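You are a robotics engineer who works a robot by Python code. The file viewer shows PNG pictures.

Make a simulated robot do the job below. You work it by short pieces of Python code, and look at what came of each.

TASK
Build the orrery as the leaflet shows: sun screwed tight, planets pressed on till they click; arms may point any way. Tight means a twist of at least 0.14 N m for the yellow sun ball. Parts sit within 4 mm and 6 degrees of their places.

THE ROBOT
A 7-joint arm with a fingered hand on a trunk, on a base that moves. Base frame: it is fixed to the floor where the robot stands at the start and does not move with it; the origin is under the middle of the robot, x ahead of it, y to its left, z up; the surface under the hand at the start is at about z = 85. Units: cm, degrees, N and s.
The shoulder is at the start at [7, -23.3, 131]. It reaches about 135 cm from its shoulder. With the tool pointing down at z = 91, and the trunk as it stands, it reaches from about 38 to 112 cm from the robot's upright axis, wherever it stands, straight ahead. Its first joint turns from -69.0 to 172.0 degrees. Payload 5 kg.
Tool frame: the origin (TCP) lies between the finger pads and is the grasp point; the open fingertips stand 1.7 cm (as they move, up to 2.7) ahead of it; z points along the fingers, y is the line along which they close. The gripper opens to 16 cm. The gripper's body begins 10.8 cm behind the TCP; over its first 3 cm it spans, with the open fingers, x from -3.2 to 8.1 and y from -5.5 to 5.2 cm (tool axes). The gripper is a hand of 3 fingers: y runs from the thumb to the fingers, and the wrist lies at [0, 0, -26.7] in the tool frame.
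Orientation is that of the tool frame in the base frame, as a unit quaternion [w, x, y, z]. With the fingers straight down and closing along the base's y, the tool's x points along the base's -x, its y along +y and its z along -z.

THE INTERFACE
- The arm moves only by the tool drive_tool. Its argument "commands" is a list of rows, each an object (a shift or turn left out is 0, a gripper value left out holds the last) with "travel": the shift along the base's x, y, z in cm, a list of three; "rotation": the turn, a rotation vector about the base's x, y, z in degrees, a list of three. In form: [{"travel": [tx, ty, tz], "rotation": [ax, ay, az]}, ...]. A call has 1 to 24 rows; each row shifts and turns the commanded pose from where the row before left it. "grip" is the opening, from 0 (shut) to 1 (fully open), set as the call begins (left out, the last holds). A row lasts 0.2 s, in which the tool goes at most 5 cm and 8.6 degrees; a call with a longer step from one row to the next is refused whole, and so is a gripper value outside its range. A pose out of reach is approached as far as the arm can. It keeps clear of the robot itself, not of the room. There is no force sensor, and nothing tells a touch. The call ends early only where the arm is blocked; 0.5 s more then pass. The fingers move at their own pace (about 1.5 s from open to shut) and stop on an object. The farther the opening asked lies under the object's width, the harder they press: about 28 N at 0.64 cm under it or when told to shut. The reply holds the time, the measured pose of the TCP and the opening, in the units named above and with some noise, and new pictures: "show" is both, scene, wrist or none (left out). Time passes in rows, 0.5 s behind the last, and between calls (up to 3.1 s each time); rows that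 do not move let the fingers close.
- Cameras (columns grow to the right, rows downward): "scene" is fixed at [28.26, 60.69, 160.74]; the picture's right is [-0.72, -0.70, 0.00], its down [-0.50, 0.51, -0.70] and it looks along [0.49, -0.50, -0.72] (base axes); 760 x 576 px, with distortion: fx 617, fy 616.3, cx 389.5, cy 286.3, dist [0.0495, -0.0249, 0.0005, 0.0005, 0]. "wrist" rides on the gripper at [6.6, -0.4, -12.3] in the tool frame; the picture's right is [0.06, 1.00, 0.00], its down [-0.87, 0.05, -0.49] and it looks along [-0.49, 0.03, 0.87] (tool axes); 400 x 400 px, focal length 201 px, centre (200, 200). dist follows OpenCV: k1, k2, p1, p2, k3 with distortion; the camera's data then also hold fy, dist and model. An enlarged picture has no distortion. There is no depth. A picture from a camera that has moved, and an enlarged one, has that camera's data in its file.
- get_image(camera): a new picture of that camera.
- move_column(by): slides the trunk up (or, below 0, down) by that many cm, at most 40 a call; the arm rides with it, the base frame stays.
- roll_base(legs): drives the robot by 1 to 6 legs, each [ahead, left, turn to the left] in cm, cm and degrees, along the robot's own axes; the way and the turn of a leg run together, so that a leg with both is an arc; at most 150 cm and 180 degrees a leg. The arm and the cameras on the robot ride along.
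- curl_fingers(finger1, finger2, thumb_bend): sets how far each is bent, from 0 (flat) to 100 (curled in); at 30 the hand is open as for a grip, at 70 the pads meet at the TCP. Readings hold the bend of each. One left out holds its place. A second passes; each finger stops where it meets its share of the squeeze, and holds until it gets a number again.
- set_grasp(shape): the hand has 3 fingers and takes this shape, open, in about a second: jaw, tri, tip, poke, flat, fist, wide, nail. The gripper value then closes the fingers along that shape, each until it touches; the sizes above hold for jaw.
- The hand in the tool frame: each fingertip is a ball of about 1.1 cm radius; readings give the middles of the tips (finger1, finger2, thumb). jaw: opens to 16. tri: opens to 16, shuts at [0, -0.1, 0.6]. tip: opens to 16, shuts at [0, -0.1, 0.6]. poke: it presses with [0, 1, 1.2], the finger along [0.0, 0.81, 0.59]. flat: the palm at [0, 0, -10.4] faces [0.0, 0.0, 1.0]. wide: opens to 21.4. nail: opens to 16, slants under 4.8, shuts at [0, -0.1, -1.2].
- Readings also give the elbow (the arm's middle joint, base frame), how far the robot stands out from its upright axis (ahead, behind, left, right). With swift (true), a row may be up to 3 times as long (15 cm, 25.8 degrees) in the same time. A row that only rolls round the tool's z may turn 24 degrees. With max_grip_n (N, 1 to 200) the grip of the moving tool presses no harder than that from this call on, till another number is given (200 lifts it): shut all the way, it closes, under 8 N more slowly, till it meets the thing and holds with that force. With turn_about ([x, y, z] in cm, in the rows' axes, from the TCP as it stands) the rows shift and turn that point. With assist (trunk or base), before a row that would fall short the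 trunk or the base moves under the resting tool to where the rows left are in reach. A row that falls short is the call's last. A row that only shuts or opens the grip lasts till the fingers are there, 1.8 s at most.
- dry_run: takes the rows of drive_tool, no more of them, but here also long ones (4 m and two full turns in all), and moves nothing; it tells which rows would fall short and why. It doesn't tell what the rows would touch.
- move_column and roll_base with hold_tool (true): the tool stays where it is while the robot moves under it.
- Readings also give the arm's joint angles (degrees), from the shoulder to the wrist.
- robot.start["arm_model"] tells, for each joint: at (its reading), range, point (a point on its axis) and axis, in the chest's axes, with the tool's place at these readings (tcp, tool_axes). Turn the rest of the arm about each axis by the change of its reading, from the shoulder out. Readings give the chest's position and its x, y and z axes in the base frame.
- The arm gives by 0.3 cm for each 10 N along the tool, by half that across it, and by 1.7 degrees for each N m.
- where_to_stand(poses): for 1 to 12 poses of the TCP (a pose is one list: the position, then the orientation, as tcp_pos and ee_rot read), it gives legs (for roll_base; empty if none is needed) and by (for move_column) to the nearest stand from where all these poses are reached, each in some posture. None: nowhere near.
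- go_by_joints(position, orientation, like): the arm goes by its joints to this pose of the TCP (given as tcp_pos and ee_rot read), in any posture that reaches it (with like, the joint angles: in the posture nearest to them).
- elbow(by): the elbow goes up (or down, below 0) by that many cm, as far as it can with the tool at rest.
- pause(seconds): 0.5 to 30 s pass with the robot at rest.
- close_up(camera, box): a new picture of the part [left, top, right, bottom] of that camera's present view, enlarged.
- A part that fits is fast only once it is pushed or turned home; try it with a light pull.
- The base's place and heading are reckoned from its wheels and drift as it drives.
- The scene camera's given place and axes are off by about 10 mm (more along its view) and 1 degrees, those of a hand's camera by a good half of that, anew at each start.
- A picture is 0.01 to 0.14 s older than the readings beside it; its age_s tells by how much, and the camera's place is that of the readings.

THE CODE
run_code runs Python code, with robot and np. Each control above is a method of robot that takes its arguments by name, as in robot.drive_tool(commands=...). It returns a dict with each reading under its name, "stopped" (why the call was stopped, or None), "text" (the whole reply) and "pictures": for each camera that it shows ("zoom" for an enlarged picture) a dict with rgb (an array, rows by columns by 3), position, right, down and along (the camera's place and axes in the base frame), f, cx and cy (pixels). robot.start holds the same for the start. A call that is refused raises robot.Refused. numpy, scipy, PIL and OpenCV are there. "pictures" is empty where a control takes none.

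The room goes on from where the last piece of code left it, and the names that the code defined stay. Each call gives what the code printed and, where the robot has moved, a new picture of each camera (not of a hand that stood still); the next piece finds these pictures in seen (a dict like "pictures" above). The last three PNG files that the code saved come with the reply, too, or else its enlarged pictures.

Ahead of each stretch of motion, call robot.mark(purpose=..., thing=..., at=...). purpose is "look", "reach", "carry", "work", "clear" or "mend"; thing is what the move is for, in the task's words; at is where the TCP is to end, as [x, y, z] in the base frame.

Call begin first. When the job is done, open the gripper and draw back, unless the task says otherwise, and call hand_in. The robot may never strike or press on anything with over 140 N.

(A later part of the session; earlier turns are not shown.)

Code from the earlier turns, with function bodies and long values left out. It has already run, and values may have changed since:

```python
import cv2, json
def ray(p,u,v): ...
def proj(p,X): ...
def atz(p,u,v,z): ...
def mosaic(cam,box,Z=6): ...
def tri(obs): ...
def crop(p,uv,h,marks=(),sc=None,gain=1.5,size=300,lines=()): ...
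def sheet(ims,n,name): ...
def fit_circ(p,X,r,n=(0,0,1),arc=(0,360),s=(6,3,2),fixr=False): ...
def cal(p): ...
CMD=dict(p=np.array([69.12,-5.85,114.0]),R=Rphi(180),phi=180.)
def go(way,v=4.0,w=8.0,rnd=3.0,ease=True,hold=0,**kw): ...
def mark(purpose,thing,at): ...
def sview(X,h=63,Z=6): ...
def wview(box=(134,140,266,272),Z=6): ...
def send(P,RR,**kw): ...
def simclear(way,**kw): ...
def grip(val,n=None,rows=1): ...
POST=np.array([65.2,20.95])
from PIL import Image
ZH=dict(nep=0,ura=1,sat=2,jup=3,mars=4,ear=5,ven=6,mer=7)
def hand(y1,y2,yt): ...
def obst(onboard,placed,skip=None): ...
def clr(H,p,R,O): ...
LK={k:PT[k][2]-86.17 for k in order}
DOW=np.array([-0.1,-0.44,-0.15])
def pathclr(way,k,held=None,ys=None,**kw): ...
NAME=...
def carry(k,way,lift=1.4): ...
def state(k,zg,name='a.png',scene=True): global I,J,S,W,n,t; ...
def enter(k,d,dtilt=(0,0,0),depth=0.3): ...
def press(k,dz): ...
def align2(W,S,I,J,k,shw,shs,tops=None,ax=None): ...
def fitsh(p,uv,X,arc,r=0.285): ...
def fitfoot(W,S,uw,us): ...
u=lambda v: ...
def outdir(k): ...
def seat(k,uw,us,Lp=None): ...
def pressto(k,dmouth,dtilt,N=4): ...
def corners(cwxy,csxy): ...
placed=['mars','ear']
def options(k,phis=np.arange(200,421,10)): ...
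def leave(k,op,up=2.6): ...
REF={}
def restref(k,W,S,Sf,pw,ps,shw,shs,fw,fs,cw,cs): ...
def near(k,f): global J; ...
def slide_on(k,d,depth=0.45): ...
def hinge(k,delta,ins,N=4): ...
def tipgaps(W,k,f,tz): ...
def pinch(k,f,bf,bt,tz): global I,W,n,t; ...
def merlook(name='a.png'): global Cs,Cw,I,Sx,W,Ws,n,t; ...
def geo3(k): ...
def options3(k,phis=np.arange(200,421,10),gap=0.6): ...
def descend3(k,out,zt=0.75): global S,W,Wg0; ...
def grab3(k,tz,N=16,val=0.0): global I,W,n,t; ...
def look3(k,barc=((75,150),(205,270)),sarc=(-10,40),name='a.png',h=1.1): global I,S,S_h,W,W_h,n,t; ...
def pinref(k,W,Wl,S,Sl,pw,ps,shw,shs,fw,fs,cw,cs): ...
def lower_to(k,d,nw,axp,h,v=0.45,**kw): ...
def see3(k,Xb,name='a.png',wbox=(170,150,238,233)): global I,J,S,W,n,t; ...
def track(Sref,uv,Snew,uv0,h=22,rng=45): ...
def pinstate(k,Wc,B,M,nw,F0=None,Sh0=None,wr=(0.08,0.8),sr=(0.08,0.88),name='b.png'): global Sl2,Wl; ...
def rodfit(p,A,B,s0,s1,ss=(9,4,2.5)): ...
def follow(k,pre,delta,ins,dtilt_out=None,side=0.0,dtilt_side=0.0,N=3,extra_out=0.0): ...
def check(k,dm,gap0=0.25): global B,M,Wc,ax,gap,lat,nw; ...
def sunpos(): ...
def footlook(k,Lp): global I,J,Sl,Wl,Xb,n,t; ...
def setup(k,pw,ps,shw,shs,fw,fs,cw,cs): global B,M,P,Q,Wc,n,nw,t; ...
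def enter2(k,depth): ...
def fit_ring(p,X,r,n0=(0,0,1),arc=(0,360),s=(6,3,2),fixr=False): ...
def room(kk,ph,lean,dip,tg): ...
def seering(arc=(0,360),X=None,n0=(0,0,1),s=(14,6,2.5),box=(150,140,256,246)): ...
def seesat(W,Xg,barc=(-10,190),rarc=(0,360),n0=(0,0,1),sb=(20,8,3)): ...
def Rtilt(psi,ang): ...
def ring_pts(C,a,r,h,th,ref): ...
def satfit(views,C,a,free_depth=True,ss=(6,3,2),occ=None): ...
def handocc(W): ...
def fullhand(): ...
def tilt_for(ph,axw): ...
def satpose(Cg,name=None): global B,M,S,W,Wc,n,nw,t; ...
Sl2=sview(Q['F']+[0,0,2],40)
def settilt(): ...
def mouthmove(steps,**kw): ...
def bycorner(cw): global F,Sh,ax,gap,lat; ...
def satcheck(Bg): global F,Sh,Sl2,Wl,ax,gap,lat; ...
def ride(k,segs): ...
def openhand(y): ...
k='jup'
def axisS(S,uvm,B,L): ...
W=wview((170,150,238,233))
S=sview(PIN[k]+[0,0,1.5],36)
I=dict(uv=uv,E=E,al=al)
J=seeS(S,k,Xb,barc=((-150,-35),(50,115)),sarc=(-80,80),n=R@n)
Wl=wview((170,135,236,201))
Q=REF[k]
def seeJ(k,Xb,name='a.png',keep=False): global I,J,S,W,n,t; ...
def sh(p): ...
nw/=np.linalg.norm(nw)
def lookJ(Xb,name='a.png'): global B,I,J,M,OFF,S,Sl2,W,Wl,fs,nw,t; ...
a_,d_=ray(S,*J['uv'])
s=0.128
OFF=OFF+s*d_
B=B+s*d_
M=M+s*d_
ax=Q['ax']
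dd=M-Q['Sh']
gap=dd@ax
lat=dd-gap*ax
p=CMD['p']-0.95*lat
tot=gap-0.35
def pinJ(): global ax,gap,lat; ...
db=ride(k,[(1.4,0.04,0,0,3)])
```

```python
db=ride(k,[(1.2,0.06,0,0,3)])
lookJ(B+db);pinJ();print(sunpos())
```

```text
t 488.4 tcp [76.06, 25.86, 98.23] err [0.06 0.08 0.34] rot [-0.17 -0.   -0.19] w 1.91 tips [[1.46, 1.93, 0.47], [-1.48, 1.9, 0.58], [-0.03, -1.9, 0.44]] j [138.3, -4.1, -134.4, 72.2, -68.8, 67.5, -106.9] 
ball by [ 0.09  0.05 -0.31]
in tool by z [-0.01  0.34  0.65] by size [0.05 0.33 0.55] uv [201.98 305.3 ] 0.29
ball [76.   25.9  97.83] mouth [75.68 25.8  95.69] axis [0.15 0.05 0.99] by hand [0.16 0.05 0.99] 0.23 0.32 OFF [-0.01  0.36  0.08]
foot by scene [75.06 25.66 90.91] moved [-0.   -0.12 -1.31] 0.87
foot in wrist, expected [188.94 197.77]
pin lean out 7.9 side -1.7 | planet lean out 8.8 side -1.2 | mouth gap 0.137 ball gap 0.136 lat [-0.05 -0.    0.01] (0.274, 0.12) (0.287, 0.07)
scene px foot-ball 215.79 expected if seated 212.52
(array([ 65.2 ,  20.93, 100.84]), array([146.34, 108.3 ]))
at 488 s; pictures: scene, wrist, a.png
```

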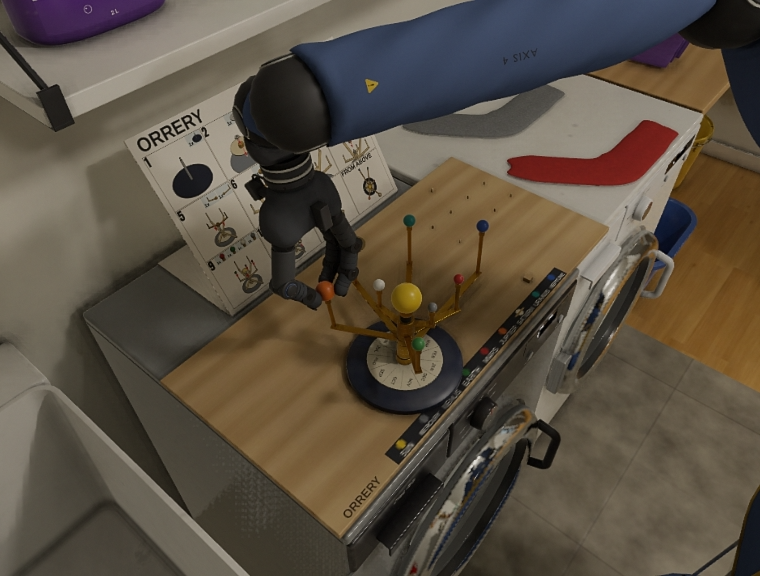

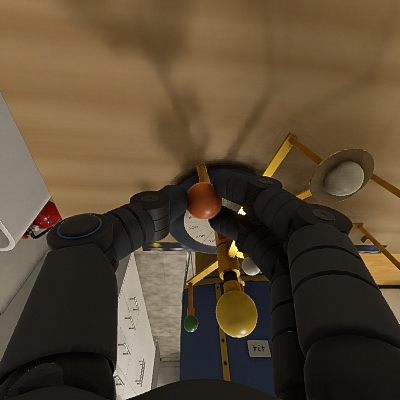

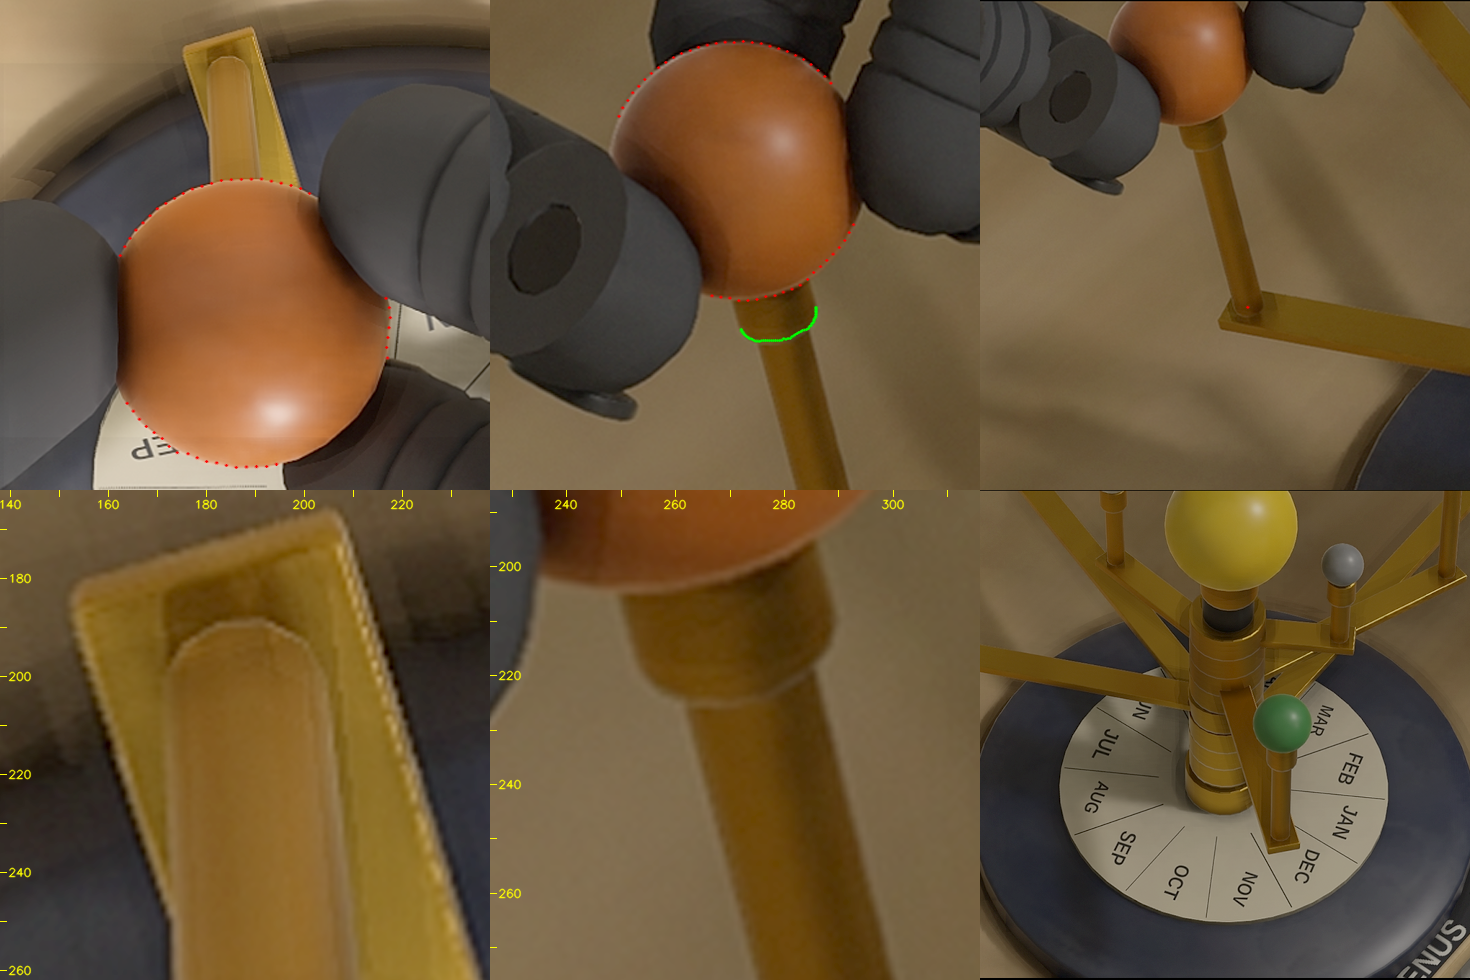

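```python
def footW(Wl,F0,ax):
    X,r,E,e=fit_circ(sh(Wl),F0,0.28,n=ax,arc=(-70,70),s=(7,4,2),fixr=True);return proj(sh(Wl),X)[0],E,e
def footS(Sl,F0,ax):
    X,r,E,e=fit_circ(Sl,F0,0.28,n=ax,arc=(-75,75),s=(4,3,2),fixr=True);return proj(Sl,X)[0],E,e
def lenJ(name='b.png'):
    a,d=ray(Sl2,*fs);F0=a+d*((REF[k]['now'][0]-a)@d)
    uw,Ew,ew=footW(Wl,F0,ax);us,Es,es=footS(Sl2,F0,ax)
    res=[]
    for u_ in(fs,us):
        F1,r=tri([(sh(Wl),uw),(Sl2,u_)]);B1,_=tri([(sh(W),I['uv']),(S,J['uv'])]);res.append((np.linalg.norm(B1-F1).round(3),r))
    print('wrist foot',uw,'scene foot',fs,us,'length',res,'axis',((B1-F1)/np.linalg.norm(B1-F1)).round(3),'nominal',REF[k]['Lp']+LK[k],'F',F1)
    sheet([crop(Wl,uw,40,[Ew,uw],size=500),crop(Sl2,us,30,[Es,us,fs],size=500)],2,name)
lenJ('a.png')
# the same foot fits on the reference pictures
Wl_,OFF_=Wl,OFF
uwr,_,_=fit_circ(Q['Wl'],atz(Q['Wl'],169.8,136.6,92.0),0.28,n=Q['ax'],arc=(-70,70),s=(7,4,2),fixr=True)[:3];print(proj(Q['Wl'],uwr),footS(Q['Sl'],Q['F'],Q['ax'])[0],Q['fs'])
```

```text
wrist foot [187.98 203.02] scene foot [282.6  250.77] [283.5  250.97] length [(np.float64(6.908), [0.015, 0.015]), (np.float64(6.922), [0.007, 0.007])] axis [0.14 0.03 0.99] nominal 6.843415385836717 F [75.   25.67 90.98]
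[[170.35 137.01]] [113.31  98.99] [113.1  98.5]
at 488 s; pictures: a.png
```

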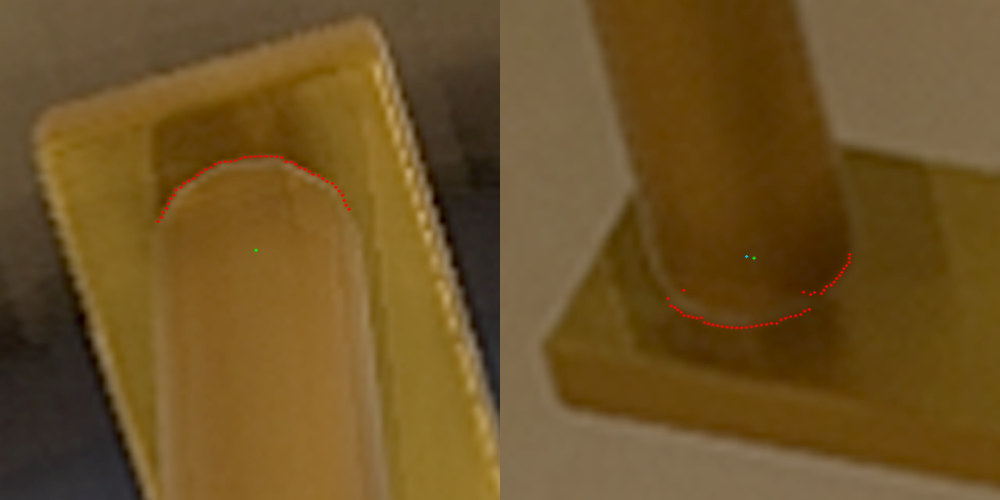

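```python
db=ride(k,[(-7.1,-0.2,0,0,6),(-0.1,-0.55,0,0,3)])
lookJ(B+db-[0.1,0.05,0.3]);pinJ();lenJ();print(sunpos())
```

```text
t 490.5 tcp [75.17, 25.59, 100.15] err [-0.12  0.19  0.04] rot [-0.29  0.4  -0.29] w 1.77 tips [[1.49, 2.03, 0.62], [-1.48, 1.9, 0.58], [0.07, -1.86, 0.45]] j [140.1, 1.5, -127.6, 78.9, -67.0, 57.6, -100.1] 
ball by [-0.64 -0.35  2.21]
in tool by z [0.03 0.35 0.65] by size [0.03 0.35 0.66] uv [203.17 302.61] 0.33
ball [75.28 25.45 99.53] mouth [75.27 25.47 97.36] axis [ 0.01 -0.01  1.  ] by hand [ 0.06 -0.    1.  ] 0.3 0.24 OFF [-0.03  0.36  0.07]
foot by scene [75.33 25.53 92.5 ] moved [ 0.26 -0.24  0.28] 0.96
foot in wrist, expected [193.92 182.52]
pin lean out -0.2 side -1.1 | planet lean out 0.2 side -0.6 | mouth gap 0.184 ball gap 0.184 lat [-0.09  0.03  0.  ] (0.284, 0.28) (0.289, 0.05)
scene px foot-ball 203.55 expected if seated 200.83
wrist foot [200.41 175.49] scene foot [274.6  235.65] [274.76 236.26] length [(np.float64(7.173), [0.014, 0.014]), (np.float64(7.19), [0.015, 0.015])] axis [-0.02  0.    1.  ] nominal 6.843415385836717 F [75.42 25.44 92.34]
(array([ 65.2 ,  20.93, 100.84]), array([146.39, 108.38]))
at 491 s; pictures: scene, wrist, a.png, b.png
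```

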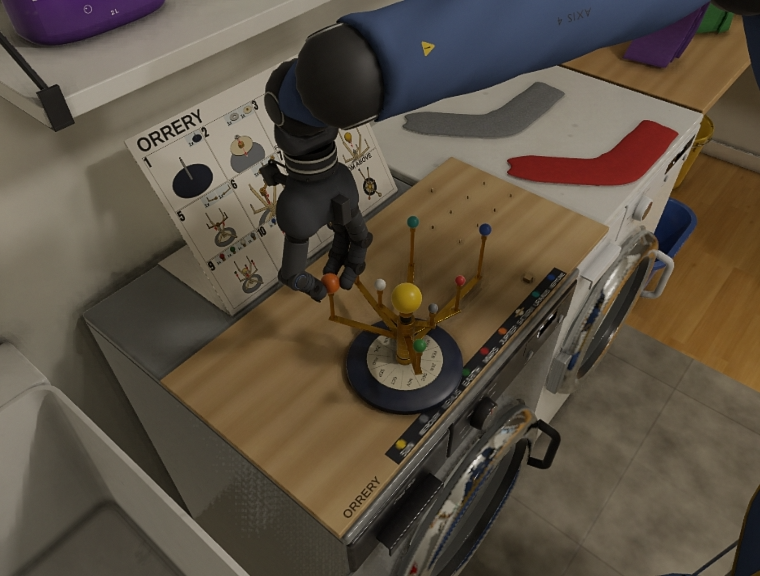

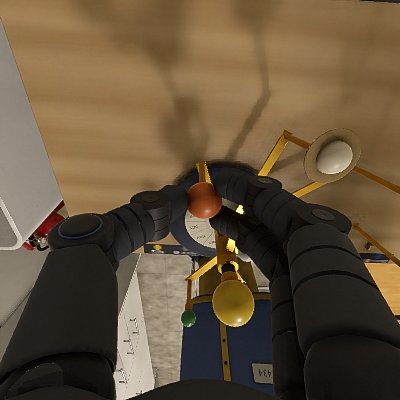

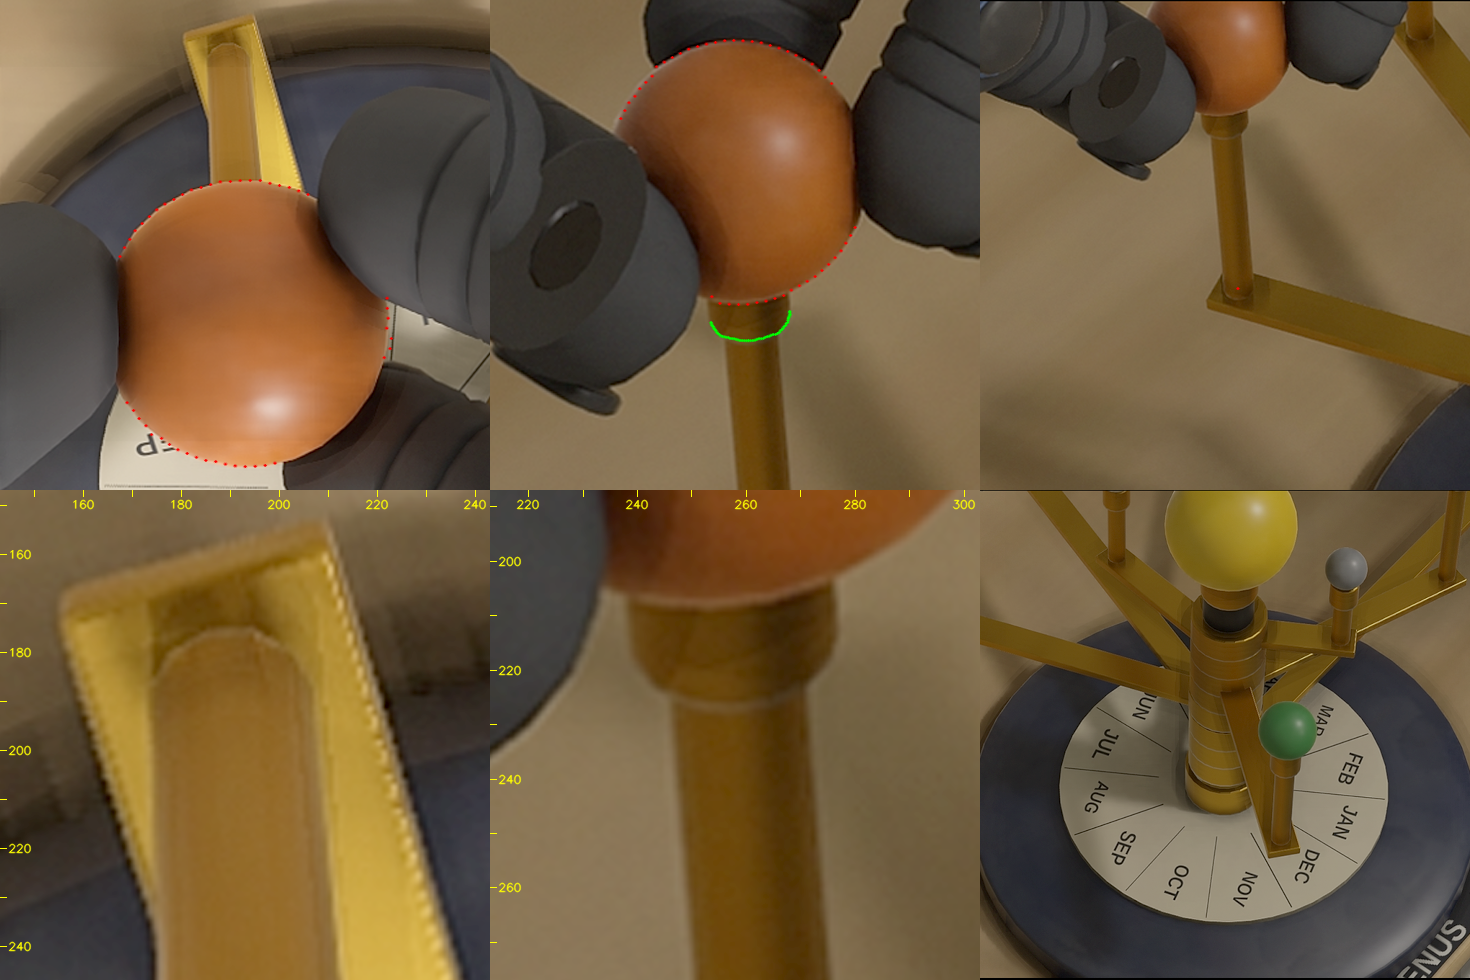

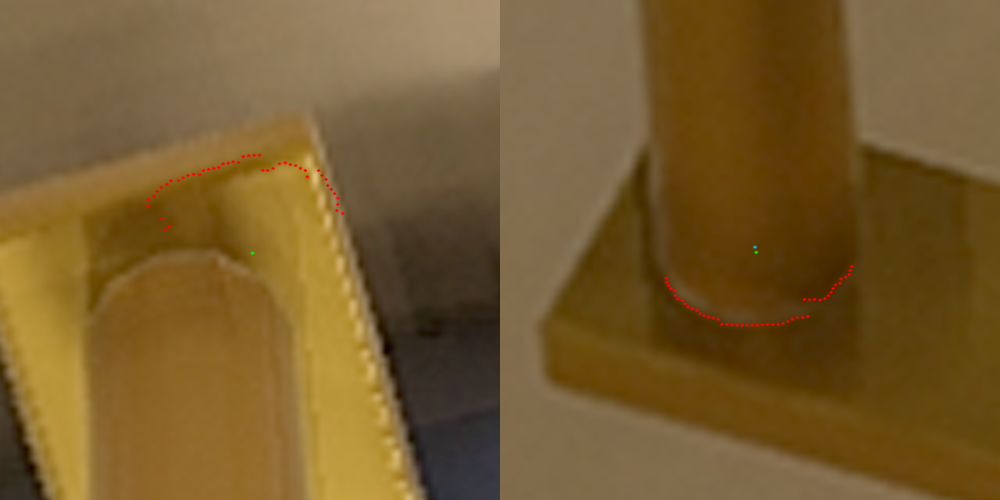

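```python
F1,r=tri([(sh(Wl),(190.5,190.0)),(Sl2,fs)]);uw,Ew,ew=footW(Wl,F1,ax);F1,r=tri([(sh(Wl),uw),(Sl2,fs)]);B1,_=tri([(sh(W),I['uv']),(S,J['uv'])])
print(uw,F1,r,'length',np.linalg.norm(B1-F1),'axis',((B1-F1)/np.linalg.norm(B1-F1)).round(3),'foot moved',F1-Q['F'],B1)
sheet([crop(Wl,uw,40,[Ew,uw],size=500),crop(S,J['uvm'],40,size=500)],2,'a.png')
```

```text
[189.84 190.11] [75.23 25.6  92.64] [0.006, 0.006] length 6.894754825151286 axis [ 0.01 -0.02  1.  ] foot moved [ 0.17 -0.18  0.41] [75.28 25.45 99.53]
at 491 s; pictures: a.png
```

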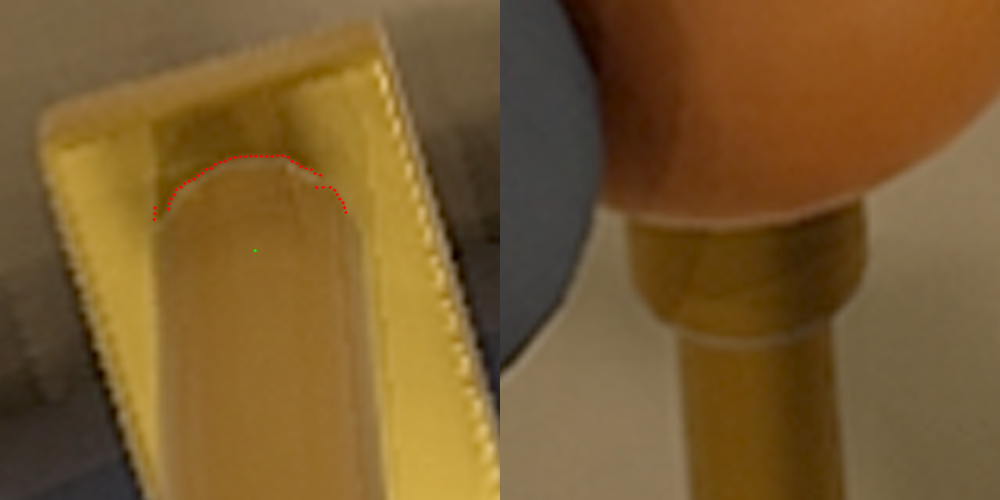

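```python
O=obst([],placed,k);H=hand(2.95,2.95,-3.05)
print('room when open',[round(clr(H,CMD['p']-DOW+[0,0,dz],CMD['R'],O),2) for dz in(-0.5,0,1,2,4,6)])
db=ride(k,[(0.1,0.42,0,0,2)])
p=CMD['p'].copy();mark('clear',NAME[k],p+[0,0,8])
grip(0.24,13)
send([p+[0.02,0,0.5],p+[0.08,0.02,1.8],p+[0.15,0.04,4],p+[0.1,0,6.5],p+[0,0,8]],[CMD['R']]*5)
placed=list(placed)+['jup']
Sx=cal(mosaic('scene',[310,200,510,420]));Image.fromarray(Sx['rgb']).save('a.png');print(sunpos())
```

```text
room when open [1.67, 1.96, 2.58, 3.01, 4.26, 5.77]
t 491.4 tcp [75.28, 25.71, 99.74] err [0.   0.29 0.07] rot [-0.25  0.31 -0.29] w 1.76 tips [[1.49, 2.03, 0.62], [-1.48, 1.9, 0.58], [0.07, -1.86, 0.45]] j [139.8, 1.5, -127.5, 78.9, -66.8, 57.3, -99.9] 
ball by [-0.01  0.02 -0.44]
t 492.8 tcp [75.31, 25.71, 99.74] err [0.03 0.29 0.07] rot [-0.25  0.31 -0.29] w 3.66 tips [[1.52, 2.87, 0.57], [-1.5, 2.96, 0.65], [0.0, -3.16, 0.55]] j [139.8, 1.5, -127.5, 78.9, -66.8, 57.4, -100.0] 
t 494.3 tcp [75.36, 25.63, 107.82] err [0.08 0.21 0.15] rot [-0.13  0.32 -0.3 ] w 3.67 tips [[1.52, 2.87, 0.57], [-1.5, 2.96, 0.65], [0.0, -3.16, 0.55]] j [145.1, -3.0, -133.3, 71.8, -69.7, 67.6, -107.6] 
(array([ 65.2 ,  20.94, 100.84]), array([146.35, 108.48]))
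at 494 s; pictures: scene, wrist, a.png
```

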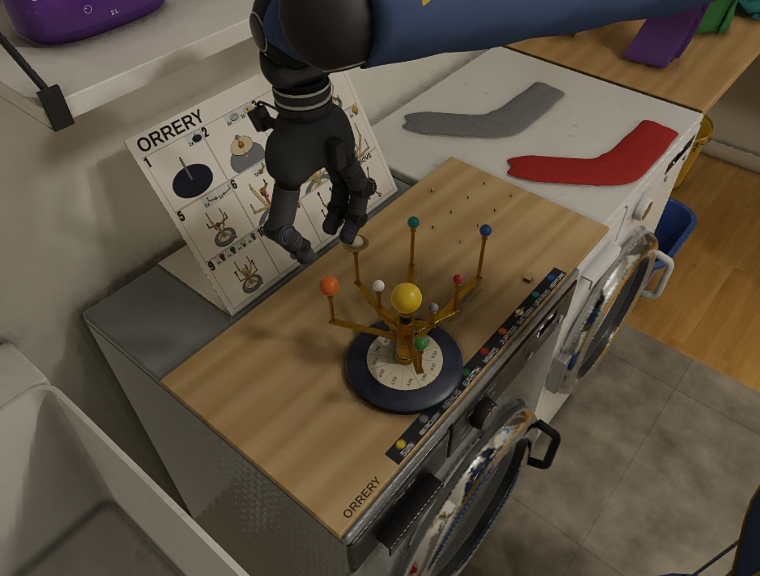

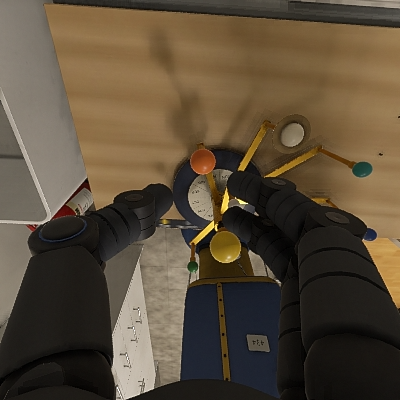

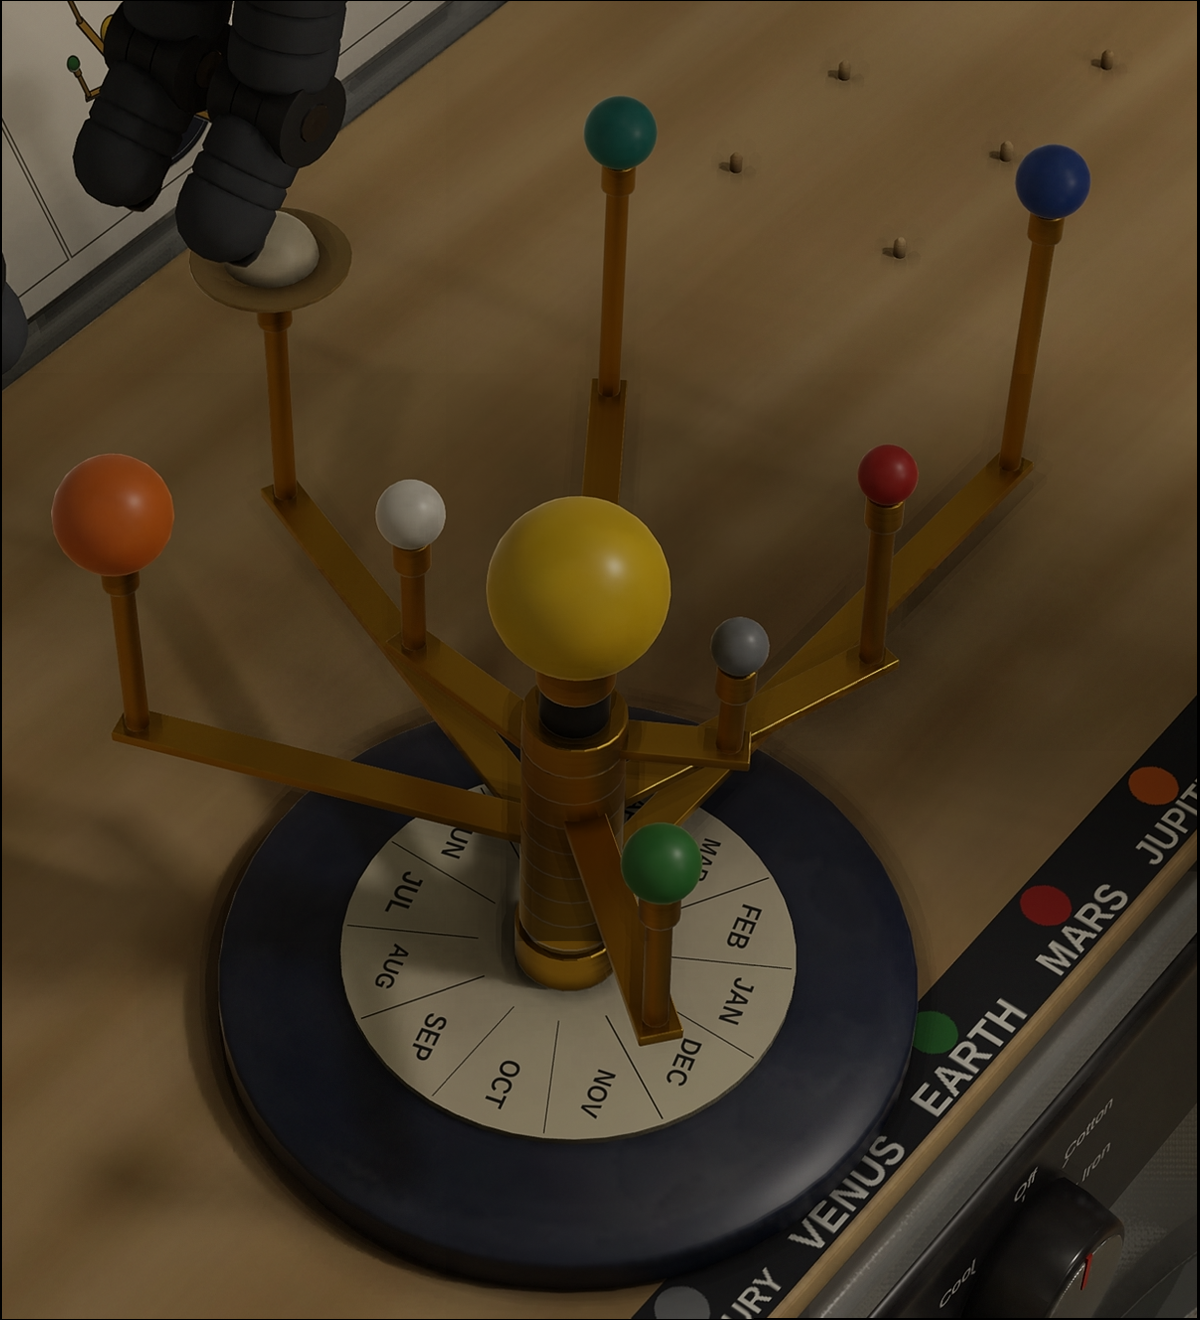

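```python
px={'jup':(113,515),'sat':(272,250),'ura':(620,133),'nep':(1052,182),'mars':(888,475),'mer':(740,647),'ven':(411,514),'ear':(662,863)}
ims=[crop(Sx,np.array(v)+[0,35],95,size=370) for v in px.values()]
sheet(ims,4,'a.png')
Wv=wview((160,100,400,290),5);Image.fromarray(Wv['rgb']).save('b.png')
St=sview(np.r_[POST,94],45);g=(255*(St['rgb']/255.)**0.7).astype(np.uint8);Image.fromarray(cv2.resize(g,None,fx=2,fy=2,interpolation=cv2.INTER_CUBIC)).save('c.png')
print(Wv['rgb'].shape)
```

```text
(950, 1200, 3)
at 494 s; pictures: a.png, b.png, c.png
```

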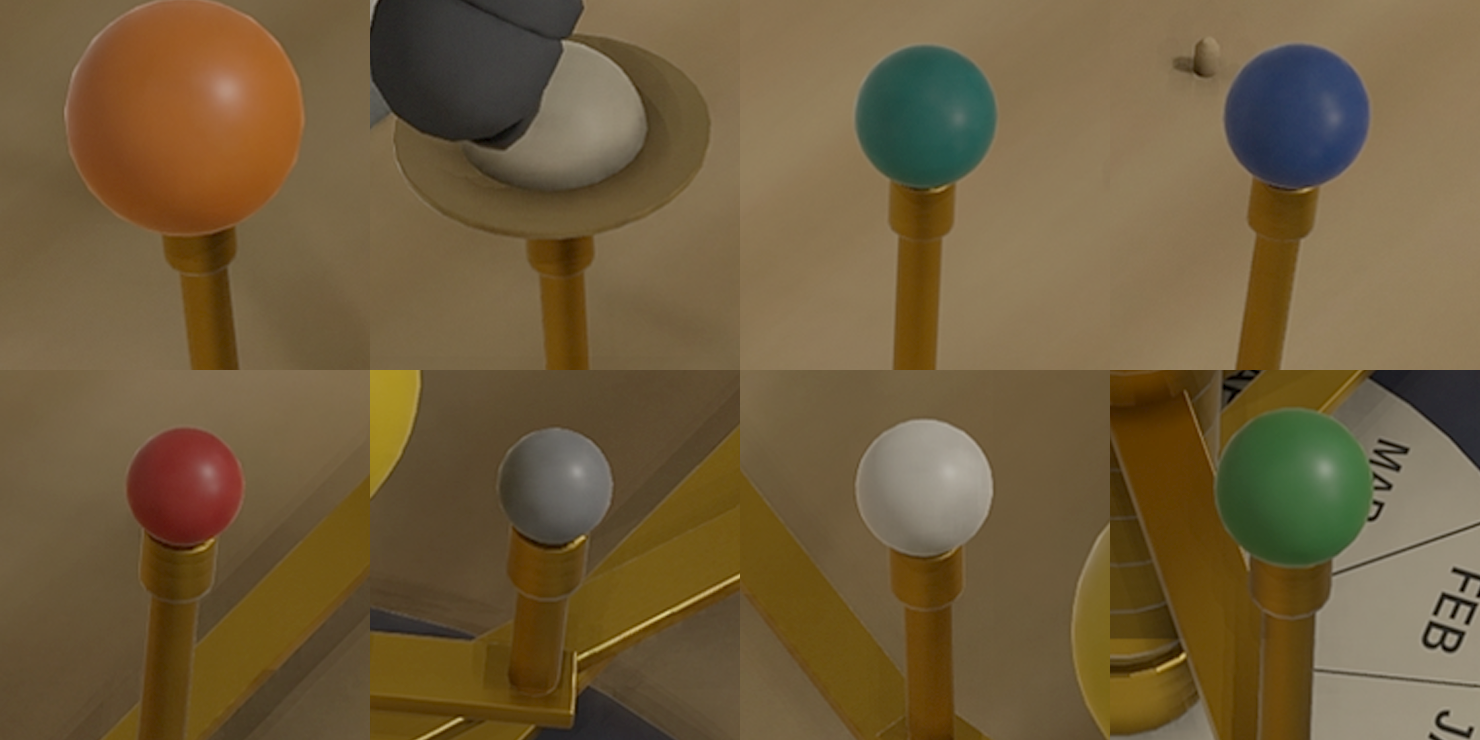

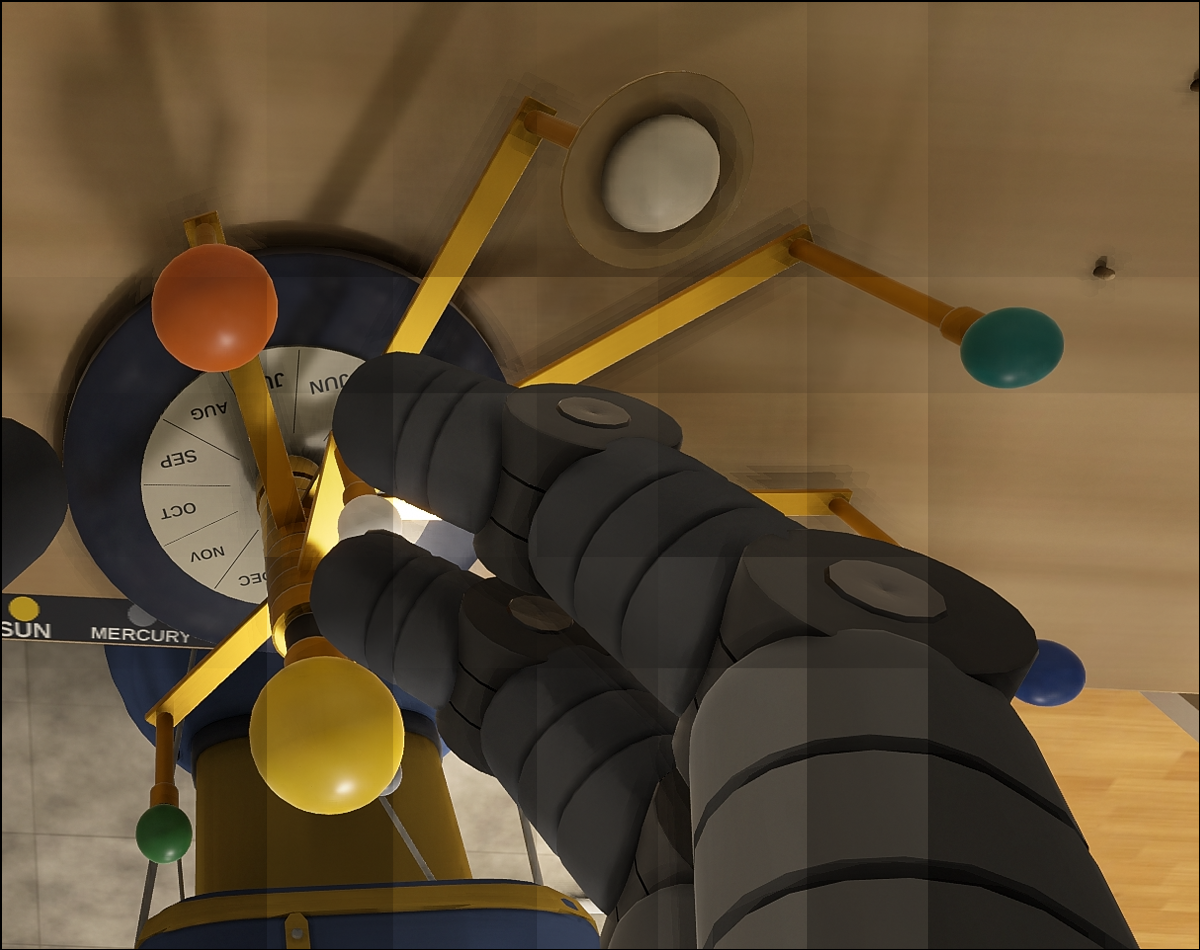

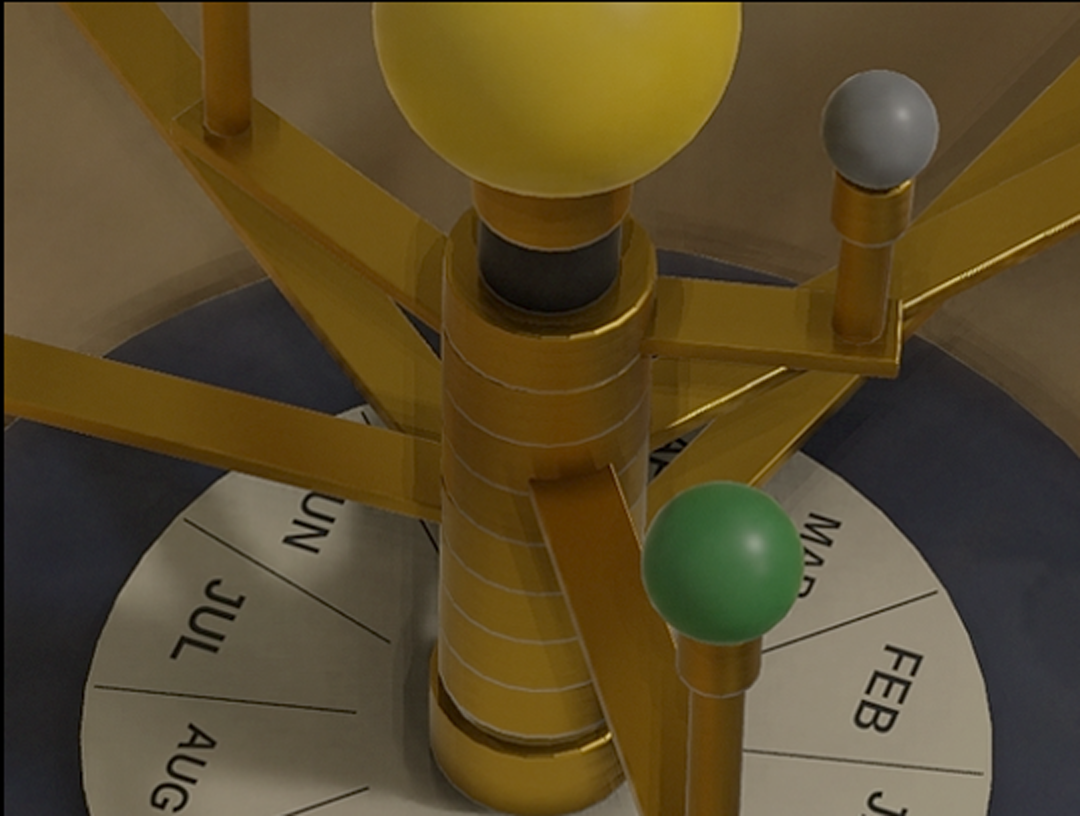

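```python
Wq=dict(Wv);Wq['position']=Wv['position']+np.array([-0.03,0.38,0.05])
feetS={'jup':(136,724),'sat':(285,492),'ura':(610,388),'nep':(1012,463),'ear':(657,1017),'mars':(873,654),'ven':(414,644),'mer':(732,745)}
feetW={'jup':(204,232),'sat':(533,120),'ura':(797,246),'nep':(838,501),'ear':(165,718)}
ballW={'jup':(215,308),'sat':(661,173),'ura':(1012,348),'nep':(1046,673),'ear':(164,835)}
ballSx=dict(px);ballSx['sat']=(271,257)
for kk_ in px:
    if kk_ in feetW:
        F_,r1=tri([(Wq,feetW[kk_]),(Sx,feetS[kk_])]);B_,r2=tri([(Wq,ballW[kk_]),(Sx,ballSx[kk_])]);a=(B_-F_)/np.linalg.norm(B_-F_)
        print(kk_,'foot',F_,r1,'ball',B_,r2,'lean %.1f'%np.degrees(np.arccos(a[2])),'radius %.2f'%np.linalg.norm(F_[:2]-POST),'length %.2f'%np.linalg.norm(B_-F_))
    o1,d1=ray(Sx,*feetS[kk_]);_,d2=ray(Sx,*ballSx[kk_]);N=np.cross(d1,d2);N/=np.linalg.norm(N);print('   ',kk_,'lean across the scene view %.1f'%np.degrees(np.arcsin(N[2])))
print({k_:(v['F'].round(2),v.get('Lp')) for k_,v in REF.items() if 'F' in v})
st=robot.start['pictures']['scene']['rgb'];now=robot.get_image(camera='scene')['pictures']['scene']['rgb']
Image.fromarray(np.hstack([st,now])[:,:1500]).save('a.png')
```

```text
jup foot [75.13 25.76 92.09] [0.006, 0.006] ball [75.47 25.53 98.99] [0.003, 0.003] lean 3.3 radius 11.04 length 6.90
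    jup lean across the scene view 0.2
sat foot [79.21 17.11 90.82] [0.004, 0.004] ball [79.65 16.72 98.58] [0.036, 0.036] lean 4.3 radius 14.52 length 7.78
    sat lean across the scene view 0.1
ura foot [76.66  7.5  89.65] [0.037, 0.037] ball [76.98  7.03 98.31] [0.029, 0.029] lean 3.8 radius 17.67 length 8.68
    ura lean across the scene view -0.2
nep foot [67.69  1.11 88.56] [0.031, 0.031] ball [67.99  0.65 98.27] [0.061, 0.061] lean 3.2 radius 20.00 length 9.73
    nep lean across the scene view 0.2
    mars lean across the scene view 1.1
    mer lean across the scene view -0.3
    ven lean across the scene view 0.1
ear foot [59.11 24.7  94.69] [0.029, 0.029] ball [59.29 24.58 99.8 ] [0.006, 0.006] lean 2.4 radius 7.15 length 5.12
    ear lean across the scene view 0.8
{'ven': (array([70.36, 20.96, 95.01]), np.float64(2.5509013545311534)), 'mer': (array([62.32, 18.93, 96.05]), np.float64(1.7565838280051884)), 'nep': (array([66.88,  1.27, 89.04]), np.float64(7.790927695557963)), 'ura': (array([76.66,  7.66, 89.87]), np.float64(6.904227620064306)), 'sat': (array([79.23, 17.48, 90.94]), np.float64(5.754018578352666)), 'jup': (array([75.07, 25.78, 92.22]), np.float64(4.677016639820347))}
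at 494 s; pictures: a.png
```

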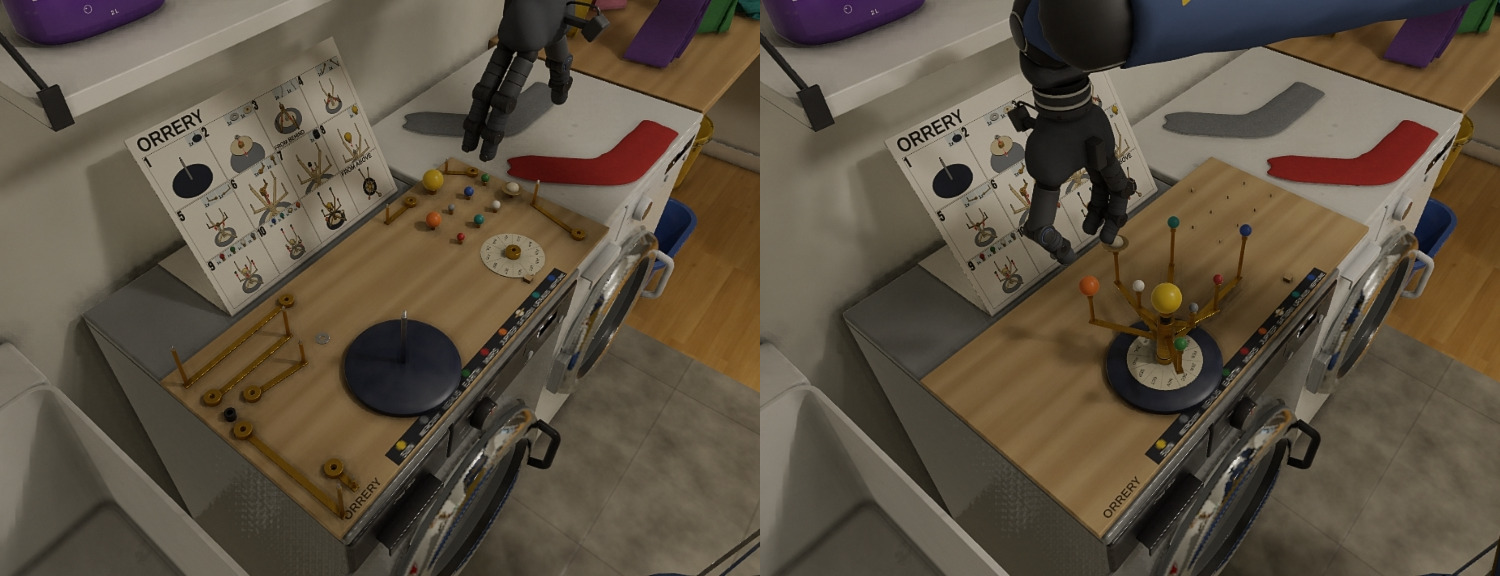

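```python
goal=np.array([54.,8.,118.]);way=[(np.array([70.,22.,113.]),362,CMD['tilt']*0.6),(goal,350,np.zeros(3))]
k='none';pathclr(way,'none',ys=(9.1,9.1,-9.2),v=4,w=8.0,rnd=3.0);simclear(way,v=4,w=8.0,rnd=3.0)
mark('clear','orrery',goal)
go(way,grip=1.0)
print(sunpos())
Sx=cal(mosaic('scene',[310,200,510,420]));Image.fromarray(Sx['rgb']).save('a.png')
Lf=mosaic('scene',[120,30,410,320],5);Image.fromarray((255*(Lf['rgb']/255.)**0.8).astype(np.uint8)).save('b.png')
```

```text
clearance [ 6.6  8.8 10.7 11.7 11.6 11.8 12.7 14.3 15.7]
shelf room min 9.96 end 32.42 [ 163.   19. -119.  103.  -79.   66.  -85.]
t 496.5 tcp [54.01, 8.2, 118.11] err [0.01 0.2  0.11] rot [-0.22  0.13 -0.21] w 15.87 tips [[1.39, 9.02, 0.57], [-1.58, 9.06, 0.57], [-0.01, -9.23, 0.55]] j [164.8, 17.4, -121.4, 102.7, -76.4, 67.2, -84.4] 
(array([ 65.21,  20.93, 100.84]), array([146.29, 108.28]))
at 496 s; pictures: scene, wrist, a.png, b.png
```

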